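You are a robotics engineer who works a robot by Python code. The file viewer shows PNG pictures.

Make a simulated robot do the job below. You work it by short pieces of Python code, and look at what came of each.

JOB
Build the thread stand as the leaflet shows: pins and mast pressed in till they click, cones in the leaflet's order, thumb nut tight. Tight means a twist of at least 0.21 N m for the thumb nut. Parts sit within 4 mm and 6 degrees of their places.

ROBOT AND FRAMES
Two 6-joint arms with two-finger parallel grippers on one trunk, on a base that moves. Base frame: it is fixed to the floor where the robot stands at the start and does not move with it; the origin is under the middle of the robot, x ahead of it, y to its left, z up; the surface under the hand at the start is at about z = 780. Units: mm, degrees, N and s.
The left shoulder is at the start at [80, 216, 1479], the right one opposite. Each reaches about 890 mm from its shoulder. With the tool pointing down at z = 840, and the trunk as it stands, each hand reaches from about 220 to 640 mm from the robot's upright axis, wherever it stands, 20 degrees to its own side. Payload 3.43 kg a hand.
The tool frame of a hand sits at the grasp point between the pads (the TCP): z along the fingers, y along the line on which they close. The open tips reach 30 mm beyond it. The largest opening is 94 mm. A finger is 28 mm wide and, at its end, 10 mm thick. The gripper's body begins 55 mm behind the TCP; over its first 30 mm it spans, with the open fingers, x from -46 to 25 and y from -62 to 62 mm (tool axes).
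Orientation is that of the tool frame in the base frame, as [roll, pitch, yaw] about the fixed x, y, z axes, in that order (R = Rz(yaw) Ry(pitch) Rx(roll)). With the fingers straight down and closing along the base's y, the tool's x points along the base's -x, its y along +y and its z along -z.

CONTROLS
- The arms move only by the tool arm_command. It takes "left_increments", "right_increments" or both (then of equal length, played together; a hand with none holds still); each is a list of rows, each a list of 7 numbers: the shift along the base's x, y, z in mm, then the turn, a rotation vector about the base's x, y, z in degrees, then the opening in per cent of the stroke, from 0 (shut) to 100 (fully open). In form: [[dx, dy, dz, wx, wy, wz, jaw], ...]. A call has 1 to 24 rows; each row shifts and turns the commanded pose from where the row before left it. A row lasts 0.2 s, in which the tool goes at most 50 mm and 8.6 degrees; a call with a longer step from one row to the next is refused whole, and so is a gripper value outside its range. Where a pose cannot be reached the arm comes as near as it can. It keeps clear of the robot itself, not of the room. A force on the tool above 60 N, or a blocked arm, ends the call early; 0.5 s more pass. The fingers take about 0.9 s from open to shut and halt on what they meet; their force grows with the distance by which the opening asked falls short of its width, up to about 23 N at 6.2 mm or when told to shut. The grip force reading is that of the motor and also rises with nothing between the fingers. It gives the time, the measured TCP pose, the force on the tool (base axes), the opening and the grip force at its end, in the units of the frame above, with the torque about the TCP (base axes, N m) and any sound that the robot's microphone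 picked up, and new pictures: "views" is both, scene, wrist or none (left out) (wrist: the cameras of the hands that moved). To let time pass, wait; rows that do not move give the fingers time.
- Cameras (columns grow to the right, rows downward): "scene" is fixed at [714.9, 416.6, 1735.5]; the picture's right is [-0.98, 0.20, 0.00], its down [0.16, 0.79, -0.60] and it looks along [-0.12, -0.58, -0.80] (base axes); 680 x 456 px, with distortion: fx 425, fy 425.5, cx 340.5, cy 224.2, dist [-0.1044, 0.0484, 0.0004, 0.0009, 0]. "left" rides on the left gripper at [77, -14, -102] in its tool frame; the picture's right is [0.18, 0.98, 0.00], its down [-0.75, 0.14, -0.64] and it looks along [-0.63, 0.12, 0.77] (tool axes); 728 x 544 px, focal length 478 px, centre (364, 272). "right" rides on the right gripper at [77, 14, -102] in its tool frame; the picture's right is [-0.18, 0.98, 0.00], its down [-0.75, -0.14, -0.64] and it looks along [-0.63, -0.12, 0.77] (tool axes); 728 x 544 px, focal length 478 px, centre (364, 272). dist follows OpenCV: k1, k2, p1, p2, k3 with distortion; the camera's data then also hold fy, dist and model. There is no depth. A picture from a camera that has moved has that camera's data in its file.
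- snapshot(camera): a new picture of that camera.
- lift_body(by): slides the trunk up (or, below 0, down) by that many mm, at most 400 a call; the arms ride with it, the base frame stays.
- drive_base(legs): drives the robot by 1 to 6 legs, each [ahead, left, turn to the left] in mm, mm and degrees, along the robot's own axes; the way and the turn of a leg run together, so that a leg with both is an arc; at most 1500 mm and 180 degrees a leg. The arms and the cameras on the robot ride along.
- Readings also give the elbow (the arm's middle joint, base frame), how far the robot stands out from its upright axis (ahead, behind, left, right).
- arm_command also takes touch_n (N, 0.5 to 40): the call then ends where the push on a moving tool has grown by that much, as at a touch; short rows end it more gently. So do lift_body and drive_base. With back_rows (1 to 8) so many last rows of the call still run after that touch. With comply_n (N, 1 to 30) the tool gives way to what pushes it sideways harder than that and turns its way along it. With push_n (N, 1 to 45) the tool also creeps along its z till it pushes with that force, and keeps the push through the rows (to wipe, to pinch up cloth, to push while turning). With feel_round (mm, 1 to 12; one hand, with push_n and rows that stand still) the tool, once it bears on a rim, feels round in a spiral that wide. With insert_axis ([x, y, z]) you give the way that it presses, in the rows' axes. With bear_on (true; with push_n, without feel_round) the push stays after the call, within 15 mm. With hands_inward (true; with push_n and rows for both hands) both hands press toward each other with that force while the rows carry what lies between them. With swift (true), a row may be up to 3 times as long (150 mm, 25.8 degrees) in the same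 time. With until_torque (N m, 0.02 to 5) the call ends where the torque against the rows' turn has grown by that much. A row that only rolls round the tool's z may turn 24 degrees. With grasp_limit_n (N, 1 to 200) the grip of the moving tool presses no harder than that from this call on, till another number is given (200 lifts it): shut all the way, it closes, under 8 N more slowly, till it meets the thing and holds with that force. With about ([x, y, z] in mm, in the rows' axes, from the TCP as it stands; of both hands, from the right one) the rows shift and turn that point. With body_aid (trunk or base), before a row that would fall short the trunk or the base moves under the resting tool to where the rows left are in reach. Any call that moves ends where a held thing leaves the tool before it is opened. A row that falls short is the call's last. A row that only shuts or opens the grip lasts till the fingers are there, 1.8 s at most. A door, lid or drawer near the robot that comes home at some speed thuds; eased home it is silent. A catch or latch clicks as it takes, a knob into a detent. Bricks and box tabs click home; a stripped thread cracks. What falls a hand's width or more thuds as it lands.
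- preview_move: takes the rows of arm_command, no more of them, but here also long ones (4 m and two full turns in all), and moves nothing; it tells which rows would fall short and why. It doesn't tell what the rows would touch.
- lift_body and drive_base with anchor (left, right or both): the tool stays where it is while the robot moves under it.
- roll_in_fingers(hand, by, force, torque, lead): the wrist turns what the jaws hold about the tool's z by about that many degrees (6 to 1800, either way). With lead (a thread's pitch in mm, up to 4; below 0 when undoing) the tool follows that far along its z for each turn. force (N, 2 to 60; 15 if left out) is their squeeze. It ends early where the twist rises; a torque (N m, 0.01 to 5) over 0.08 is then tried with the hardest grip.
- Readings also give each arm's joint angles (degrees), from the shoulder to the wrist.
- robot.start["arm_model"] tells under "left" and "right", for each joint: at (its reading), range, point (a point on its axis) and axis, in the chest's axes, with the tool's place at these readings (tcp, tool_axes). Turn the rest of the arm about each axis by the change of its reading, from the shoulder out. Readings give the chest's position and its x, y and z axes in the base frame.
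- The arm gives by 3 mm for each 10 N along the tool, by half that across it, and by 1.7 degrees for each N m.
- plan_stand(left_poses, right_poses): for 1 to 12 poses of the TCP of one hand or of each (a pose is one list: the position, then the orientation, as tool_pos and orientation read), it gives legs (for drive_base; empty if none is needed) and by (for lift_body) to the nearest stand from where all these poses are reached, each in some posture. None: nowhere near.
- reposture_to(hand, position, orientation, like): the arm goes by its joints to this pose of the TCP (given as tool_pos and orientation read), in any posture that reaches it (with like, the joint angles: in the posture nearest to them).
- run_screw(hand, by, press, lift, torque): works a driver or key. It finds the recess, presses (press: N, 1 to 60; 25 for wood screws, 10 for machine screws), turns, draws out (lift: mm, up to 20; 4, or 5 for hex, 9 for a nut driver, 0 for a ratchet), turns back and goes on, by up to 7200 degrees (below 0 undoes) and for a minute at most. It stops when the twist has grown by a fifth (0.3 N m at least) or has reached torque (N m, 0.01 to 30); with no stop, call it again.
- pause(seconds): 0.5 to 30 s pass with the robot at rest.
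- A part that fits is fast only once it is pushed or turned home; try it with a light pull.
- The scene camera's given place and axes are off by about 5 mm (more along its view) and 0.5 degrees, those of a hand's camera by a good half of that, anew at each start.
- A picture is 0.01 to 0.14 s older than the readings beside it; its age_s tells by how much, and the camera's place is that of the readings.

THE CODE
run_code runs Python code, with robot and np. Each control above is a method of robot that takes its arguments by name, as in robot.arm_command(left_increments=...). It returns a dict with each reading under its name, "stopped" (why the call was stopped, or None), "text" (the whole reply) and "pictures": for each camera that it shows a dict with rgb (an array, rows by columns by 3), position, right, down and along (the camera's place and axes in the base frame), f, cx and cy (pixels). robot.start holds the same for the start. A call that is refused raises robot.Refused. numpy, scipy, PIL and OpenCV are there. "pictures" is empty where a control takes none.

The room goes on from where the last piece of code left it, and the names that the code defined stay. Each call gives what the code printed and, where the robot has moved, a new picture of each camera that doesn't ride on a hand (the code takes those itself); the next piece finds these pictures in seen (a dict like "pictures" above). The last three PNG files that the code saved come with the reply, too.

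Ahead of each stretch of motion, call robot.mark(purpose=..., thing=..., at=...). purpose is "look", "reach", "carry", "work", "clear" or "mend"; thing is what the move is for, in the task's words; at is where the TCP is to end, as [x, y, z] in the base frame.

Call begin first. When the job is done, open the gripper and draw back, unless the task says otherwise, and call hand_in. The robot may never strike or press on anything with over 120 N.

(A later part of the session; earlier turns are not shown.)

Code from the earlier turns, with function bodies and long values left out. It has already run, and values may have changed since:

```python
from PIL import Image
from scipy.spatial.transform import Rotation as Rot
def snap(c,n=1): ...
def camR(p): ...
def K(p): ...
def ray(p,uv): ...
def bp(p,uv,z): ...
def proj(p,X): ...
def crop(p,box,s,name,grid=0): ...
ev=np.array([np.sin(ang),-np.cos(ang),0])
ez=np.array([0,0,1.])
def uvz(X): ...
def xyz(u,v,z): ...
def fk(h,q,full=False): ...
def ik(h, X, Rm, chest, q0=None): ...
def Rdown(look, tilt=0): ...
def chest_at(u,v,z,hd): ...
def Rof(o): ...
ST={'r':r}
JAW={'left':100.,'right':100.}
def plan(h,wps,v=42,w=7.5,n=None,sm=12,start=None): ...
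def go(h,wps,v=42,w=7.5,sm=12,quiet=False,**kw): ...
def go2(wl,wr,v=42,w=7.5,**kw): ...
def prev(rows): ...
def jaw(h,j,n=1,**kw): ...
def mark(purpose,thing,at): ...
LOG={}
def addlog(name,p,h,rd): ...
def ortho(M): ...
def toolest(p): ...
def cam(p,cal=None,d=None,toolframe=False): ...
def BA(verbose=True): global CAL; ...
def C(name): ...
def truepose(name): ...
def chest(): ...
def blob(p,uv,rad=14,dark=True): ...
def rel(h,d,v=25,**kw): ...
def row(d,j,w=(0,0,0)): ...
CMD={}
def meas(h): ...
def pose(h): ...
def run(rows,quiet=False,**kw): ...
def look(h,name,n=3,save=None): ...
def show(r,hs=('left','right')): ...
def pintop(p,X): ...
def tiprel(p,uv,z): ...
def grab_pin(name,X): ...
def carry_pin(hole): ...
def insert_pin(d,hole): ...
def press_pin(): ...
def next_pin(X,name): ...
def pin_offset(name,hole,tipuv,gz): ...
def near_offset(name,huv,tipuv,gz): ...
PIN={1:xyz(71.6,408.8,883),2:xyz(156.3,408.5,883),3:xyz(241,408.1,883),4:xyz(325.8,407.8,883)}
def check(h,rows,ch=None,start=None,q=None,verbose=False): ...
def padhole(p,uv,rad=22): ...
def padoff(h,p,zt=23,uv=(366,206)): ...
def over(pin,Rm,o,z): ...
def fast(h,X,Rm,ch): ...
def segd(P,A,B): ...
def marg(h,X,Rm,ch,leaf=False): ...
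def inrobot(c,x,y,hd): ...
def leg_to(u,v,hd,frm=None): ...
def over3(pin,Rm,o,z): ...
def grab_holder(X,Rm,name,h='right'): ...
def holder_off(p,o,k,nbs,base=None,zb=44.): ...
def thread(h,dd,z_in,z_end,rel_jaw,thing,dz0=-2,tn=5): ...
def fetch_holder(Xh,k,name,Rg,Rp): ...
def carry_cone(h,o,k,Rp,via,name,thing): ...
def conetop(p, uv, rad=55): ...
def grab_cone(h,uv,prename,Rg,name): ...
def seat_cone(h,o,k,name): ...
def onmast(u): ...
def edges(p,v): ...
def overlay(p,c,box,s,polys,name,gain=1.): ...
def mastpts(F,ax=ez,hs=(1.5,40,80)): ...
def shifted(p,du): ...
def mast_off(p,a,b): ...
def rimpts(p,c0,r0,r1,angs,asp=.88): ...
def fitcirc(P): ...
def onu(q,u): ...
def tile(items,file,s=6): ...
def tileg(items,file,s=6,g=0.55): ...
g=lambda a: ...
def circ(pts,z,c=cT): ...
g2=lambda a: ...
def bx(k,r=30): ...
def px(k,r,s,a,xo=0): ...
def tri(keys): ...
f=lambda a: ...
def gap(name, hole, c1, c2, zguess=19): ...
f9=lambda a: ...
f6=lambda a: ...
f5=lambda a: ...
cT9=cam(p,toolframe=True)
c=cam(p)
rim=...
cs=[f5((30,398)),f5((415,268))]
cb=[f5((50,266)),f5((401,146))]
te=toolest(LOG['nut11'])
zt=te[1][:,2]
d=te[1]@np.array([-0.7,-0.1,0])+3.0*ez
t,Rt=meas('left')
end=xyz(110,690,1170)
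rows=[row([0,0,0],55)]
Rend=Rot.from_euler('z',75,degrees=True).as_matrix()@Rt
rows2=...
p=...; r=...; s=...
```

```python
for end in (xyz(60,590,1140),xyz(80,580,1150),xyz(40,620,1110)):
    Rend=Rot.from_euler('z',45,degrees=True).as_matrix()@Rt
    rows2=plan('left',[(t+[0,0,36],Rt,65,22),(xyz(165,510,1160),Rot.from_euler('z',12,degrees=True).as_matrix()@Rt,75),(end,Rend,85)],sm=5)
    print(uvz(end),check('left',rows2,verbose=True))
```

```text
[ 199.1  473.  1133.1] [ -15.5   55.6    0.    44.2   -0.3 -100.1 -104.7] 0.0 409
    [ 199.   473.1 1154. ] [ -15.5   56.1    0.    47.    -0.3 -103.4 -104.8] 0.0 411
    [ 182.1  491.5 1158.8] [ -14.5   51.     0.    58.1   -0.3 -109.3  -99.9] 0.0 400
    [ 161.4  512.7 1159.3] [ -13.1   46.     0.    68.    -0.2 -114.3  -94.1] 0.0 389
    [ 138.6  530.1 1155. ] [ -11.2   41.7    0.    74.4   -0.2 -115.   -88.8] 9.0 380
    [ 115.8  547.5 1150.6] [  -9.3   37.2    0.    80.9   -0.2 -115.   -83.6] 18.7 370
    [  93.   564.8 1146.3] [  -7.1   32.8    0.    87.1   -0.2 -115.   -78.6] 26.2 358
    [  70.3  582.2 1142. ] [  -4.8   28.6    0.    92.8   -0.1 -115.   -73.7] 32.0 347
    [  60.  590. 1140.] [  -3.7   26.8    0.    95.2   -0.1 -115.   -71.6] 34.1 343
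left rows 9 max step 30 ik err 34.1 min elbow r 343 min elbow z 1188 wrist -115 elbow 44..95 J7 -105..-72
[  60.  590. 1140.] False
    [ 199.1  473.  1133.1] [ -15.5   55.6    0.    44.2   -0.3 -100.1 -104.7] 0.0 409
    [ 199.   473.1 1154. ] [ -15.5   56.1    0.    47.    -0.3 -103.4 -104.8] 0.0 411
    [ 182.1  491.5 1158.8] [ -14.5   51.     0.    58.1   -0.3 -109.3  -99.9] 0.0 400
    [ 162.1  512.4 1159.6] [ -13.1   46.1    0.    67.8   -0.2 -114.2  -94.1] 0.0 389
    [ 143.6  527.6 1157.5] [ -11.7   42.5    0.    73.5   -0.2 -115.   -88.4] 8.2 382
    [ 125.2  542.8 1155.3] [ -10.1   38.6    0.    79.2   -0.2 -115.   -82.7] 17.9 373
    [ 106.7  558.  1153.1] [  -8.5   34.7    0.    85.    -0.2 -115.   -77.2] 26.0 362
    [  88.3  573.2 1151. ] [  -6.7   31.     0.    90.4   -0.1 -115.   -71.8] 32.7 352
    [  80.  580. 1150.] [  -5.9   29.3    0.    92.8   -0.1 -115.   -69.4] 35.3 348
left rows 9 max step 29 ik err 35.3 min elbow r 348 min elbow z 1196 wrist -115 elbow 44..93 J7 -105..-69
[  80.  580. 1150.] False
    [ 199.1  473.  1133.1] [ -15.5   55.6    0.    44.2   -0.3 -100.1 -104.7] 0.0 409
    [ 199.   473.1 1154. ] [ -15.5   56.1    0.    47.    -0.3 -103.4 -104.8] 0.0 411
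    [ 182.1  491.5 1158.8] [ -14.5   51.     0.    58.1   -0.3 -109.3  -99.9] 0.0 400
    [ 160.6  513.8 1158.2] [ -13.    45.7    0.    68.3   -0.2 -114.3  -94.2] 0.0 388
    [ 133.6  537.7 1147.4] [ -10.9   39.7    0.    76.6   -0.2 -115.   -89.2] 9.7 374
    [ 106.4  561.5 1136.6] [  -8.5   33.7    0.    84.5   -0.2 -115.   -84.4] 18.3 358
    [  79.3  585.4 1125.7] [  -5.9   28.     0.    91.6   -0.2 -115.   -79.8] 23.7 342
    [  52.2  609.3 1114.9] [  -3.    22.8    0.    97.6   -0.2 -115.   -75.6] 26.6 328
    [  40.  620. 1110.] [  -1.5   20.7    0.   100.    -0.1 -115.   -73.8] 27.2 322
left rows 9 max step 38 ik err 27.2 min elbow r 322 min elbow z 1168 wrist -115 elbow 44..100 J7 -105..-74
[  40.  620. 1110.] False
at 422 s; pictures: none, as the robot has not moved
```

```python
ax=np.cross([0,0,-1.],-ev)
RR=lambda yaw,tilt: Rot.from_rotvec(ax*np.radians(tilt)).as_matrix()@Rot.from_euler('z',yaw,degrees=True).as_matrix()@Rt
end=xyz(120,590,1165)
rows2=plan('left',[(t+[0,0,36],Rt,65,22),(xyz(175,510,1165),RR(8,6),75),(end,RR(28,24),85)],sm=5)
if check('left',rows2,verbose=True):
    mark('clear','thumb nut',end)
    r=run({'left':[row([0,0,0],55)]+rows2})
    p=look('left','final',4,'/tmp/b.png')
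    s=snap('scene',8); crop(s,(330,90,490,280),5,'/tmp/a.png')
```

```text
[ 199.1  473.  1132.9] [ -15.5   55.6    0.    44.1   -0.3 -100.  -104.7] 0.0 409
    [ 199.   473.1 1153.5] [ -15.5   56.1    0.    46.9   -0.3 -103.3 -104.8] 0.0 411
    [ 185.5  493.8 1161.8] [ -15.1   48.4    0.    63.6   -1.1 -109.  -101. ] 0.0 391
    [ 169.6  517.9 1165. ] [ -14.6   41.1    0.    78.1   -2.1 -111.9  -96.6] 0.0 369
    [ 155.2  538.8 1165. ] [ -13.9   34.8    0.    89.2   -2.8 -112.1  -92.5] 0.0 348
    [ 140.8  559.7 1165. ] [ -13.4   29.     0.    98.8   -3.8 -111.3  -88.4] 0.0 328
    [ 126.5  580.6 1165. ] [ -12.9   23.4    0.   107.3   -5.1 -109.5  -84.3] 0.0 309
    [ 120.  590. 1165.] [ -12.7   20.9    0.   110.8   -5.8 -108.5  -82.5] 0.0 300
left rows 8 max step 29 ik err 0.0 min elbow r 300 min elbow z 1169 wrist -112 elbow 44..111 J7 -105..-82
t 424.9 stopped None chest z 1494.1
  left uvz [ 119.   591.1 1163.8] ori [156.4, -1.1, -153.3] F [-0.5, 0.1, -0.2] T [0.0, -0.01, -0.04] w 79.8 gf 0.0 q [-12.4, 20.6, 0.0, 111.1, -5.4, -108.4, -82.6]
at 425 s; pictures: scene, b.png, a.png
```

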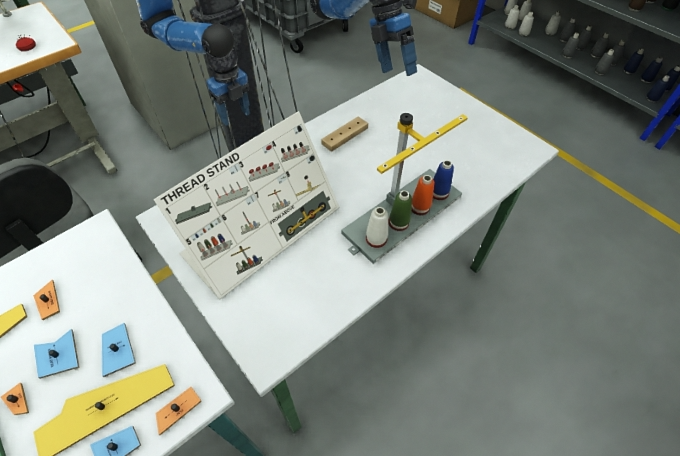

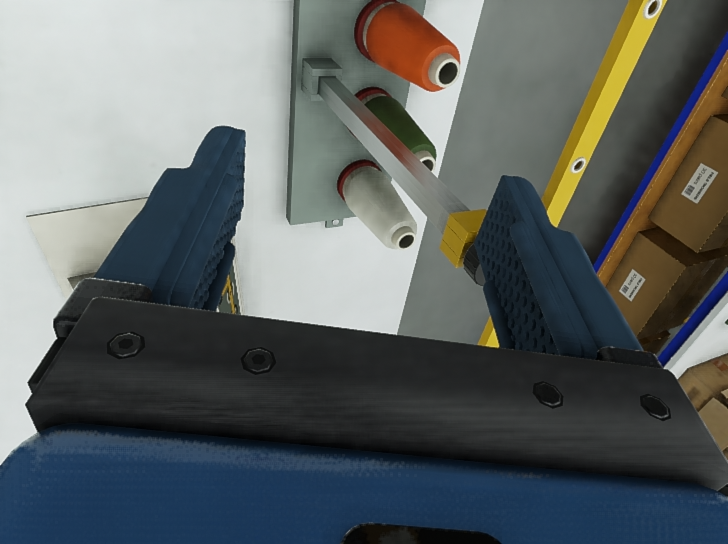

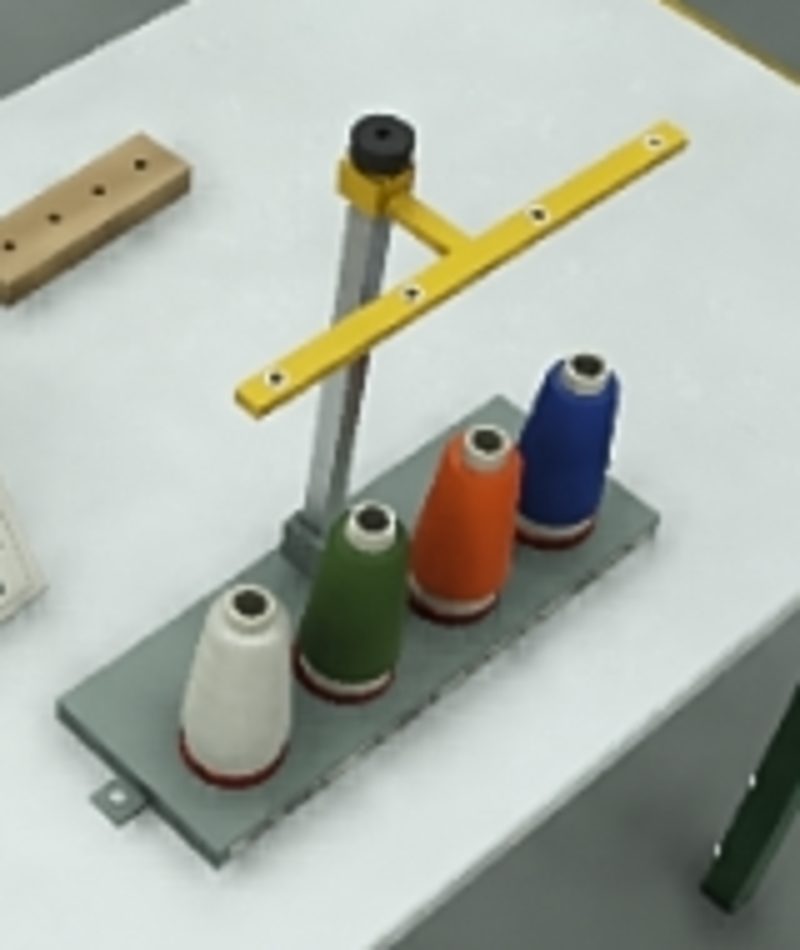

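```python
a=robot.start['pictures']['scene']['rgb'] if 'scene' in robot.start['pictures'] else LOG['S']['rgb']
b=s['rgb']
Image.fromarray(np.vstack([a,b])).resize((1020,1368),Image.LANCZOS).save('/tmp/a.png')
Image.fromarray(LOG['nut8']['rgb']).crop((440,135,728,370)).rotate(180).resize((1152,940),Image.BICUBIC).save('/tmp/b.png')
crop(LOG['final'],(280,0,520,300),4,'/tmp/c.png')
c=cam(s)
for k,q in {1:(587,367),2:(487,439),3:(372,517),4:(250,601)}.items():
    uv=(330+q[0]/5-.5,90+q[1]/5-.5); P=PIN[k]
    zs=np.arange(880,940,.2); e=[np.linalg.norm(bp(c,uv,z)[:2]-P[:2]) for z in zs]; print(k,zs[np.argmin(e)].round(1),round(min(e),1))
```

```text
1 917.8 0.8
2 919.6 1.3
3 919.4 0.4
4 919.2 1.4
at 425 s; pictures: a.png, b.png, c.png
```

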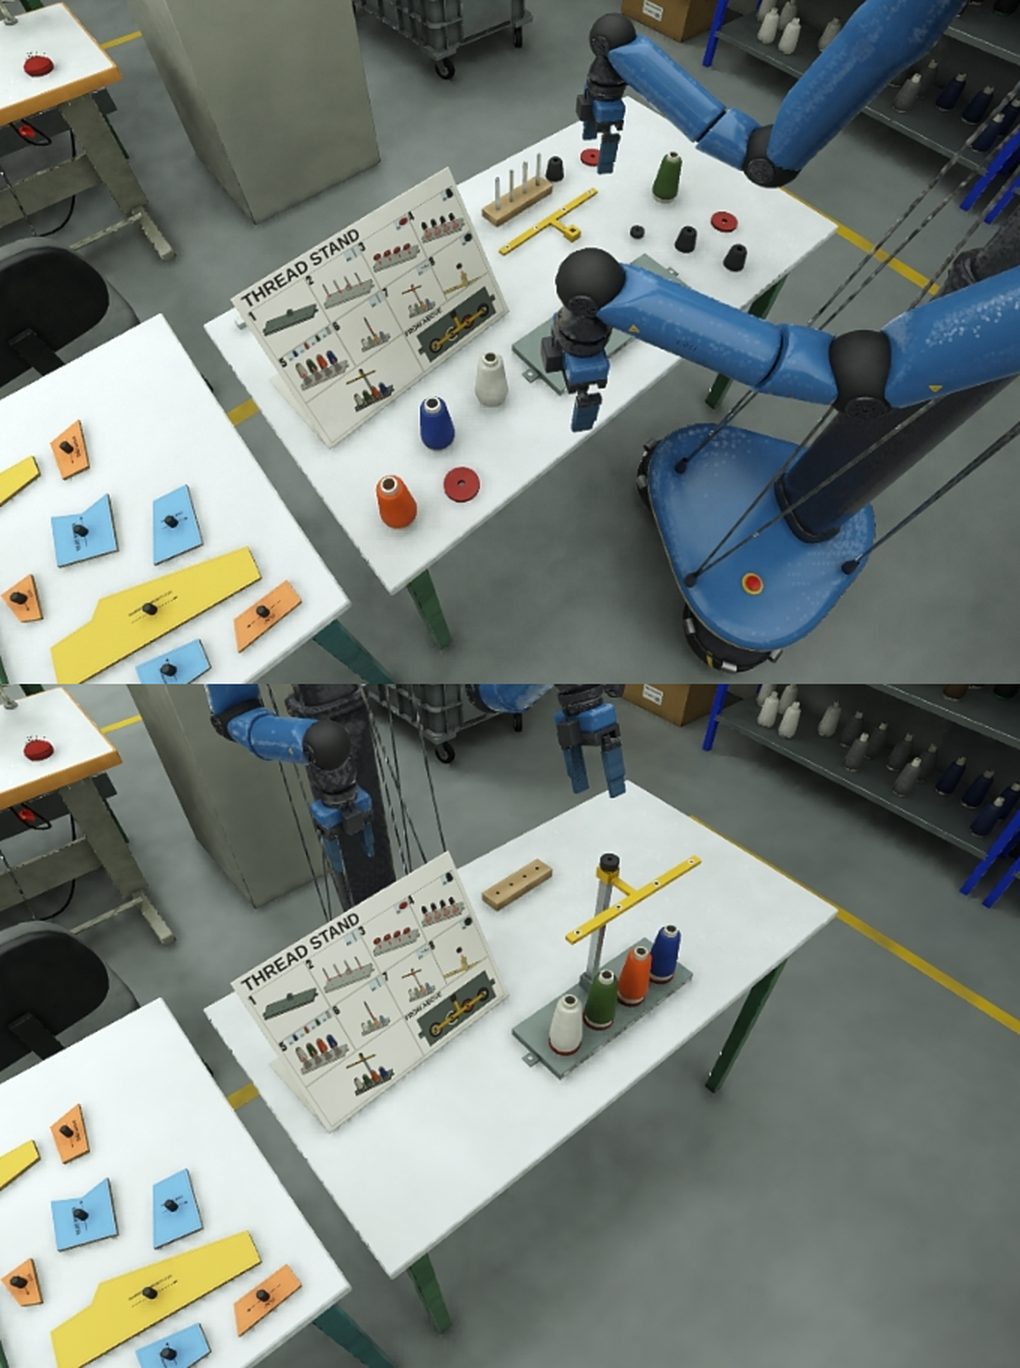

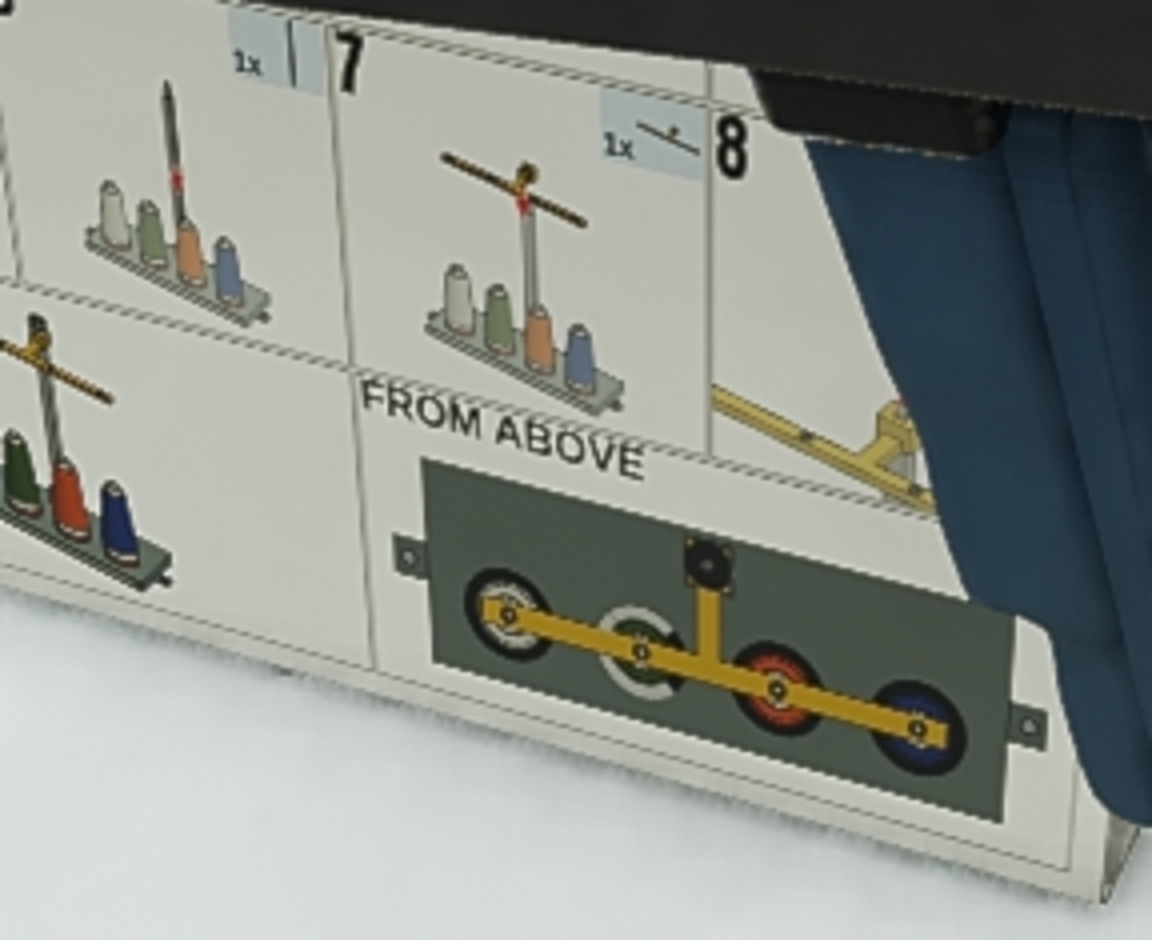

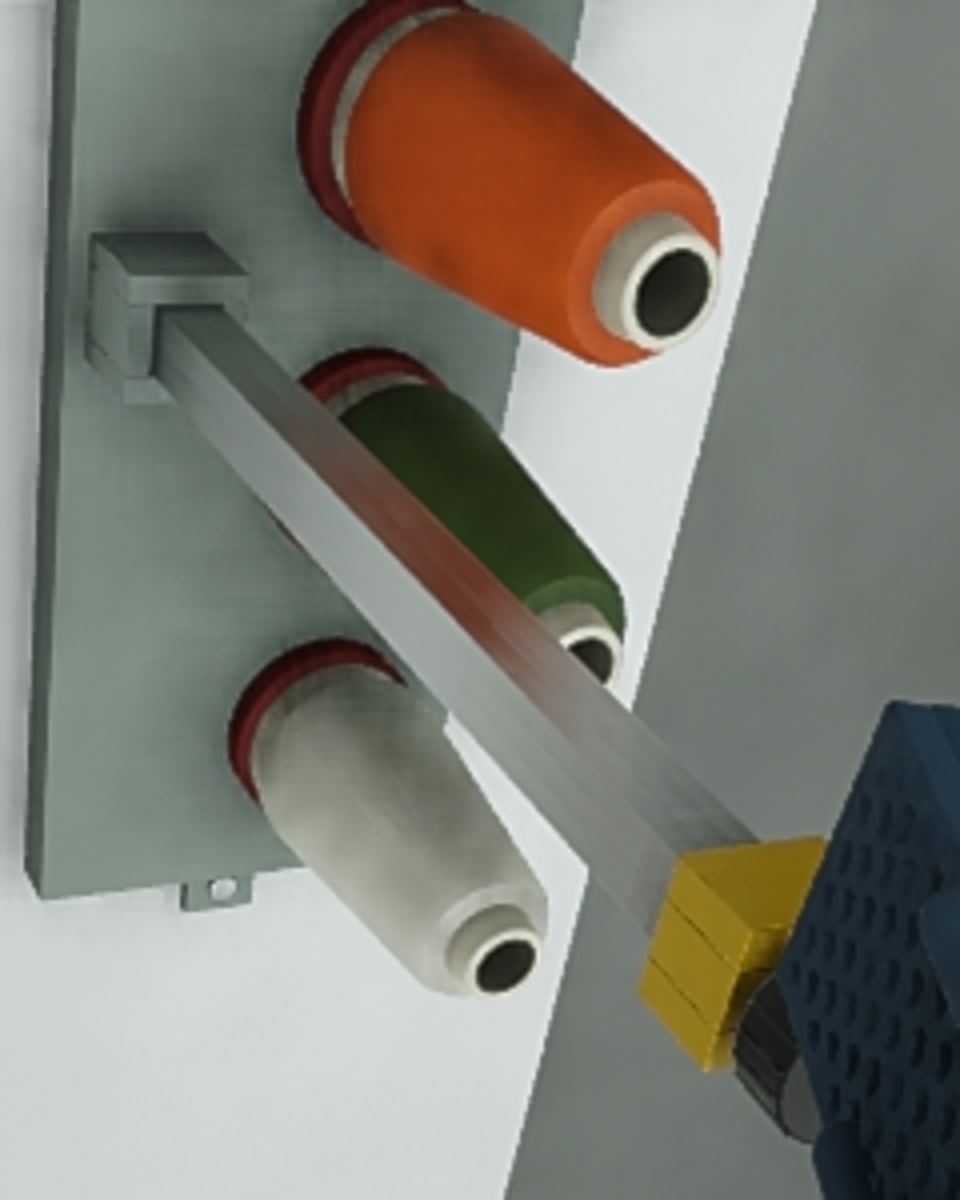

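Request:
hand_in()

```text
Handed in.
```

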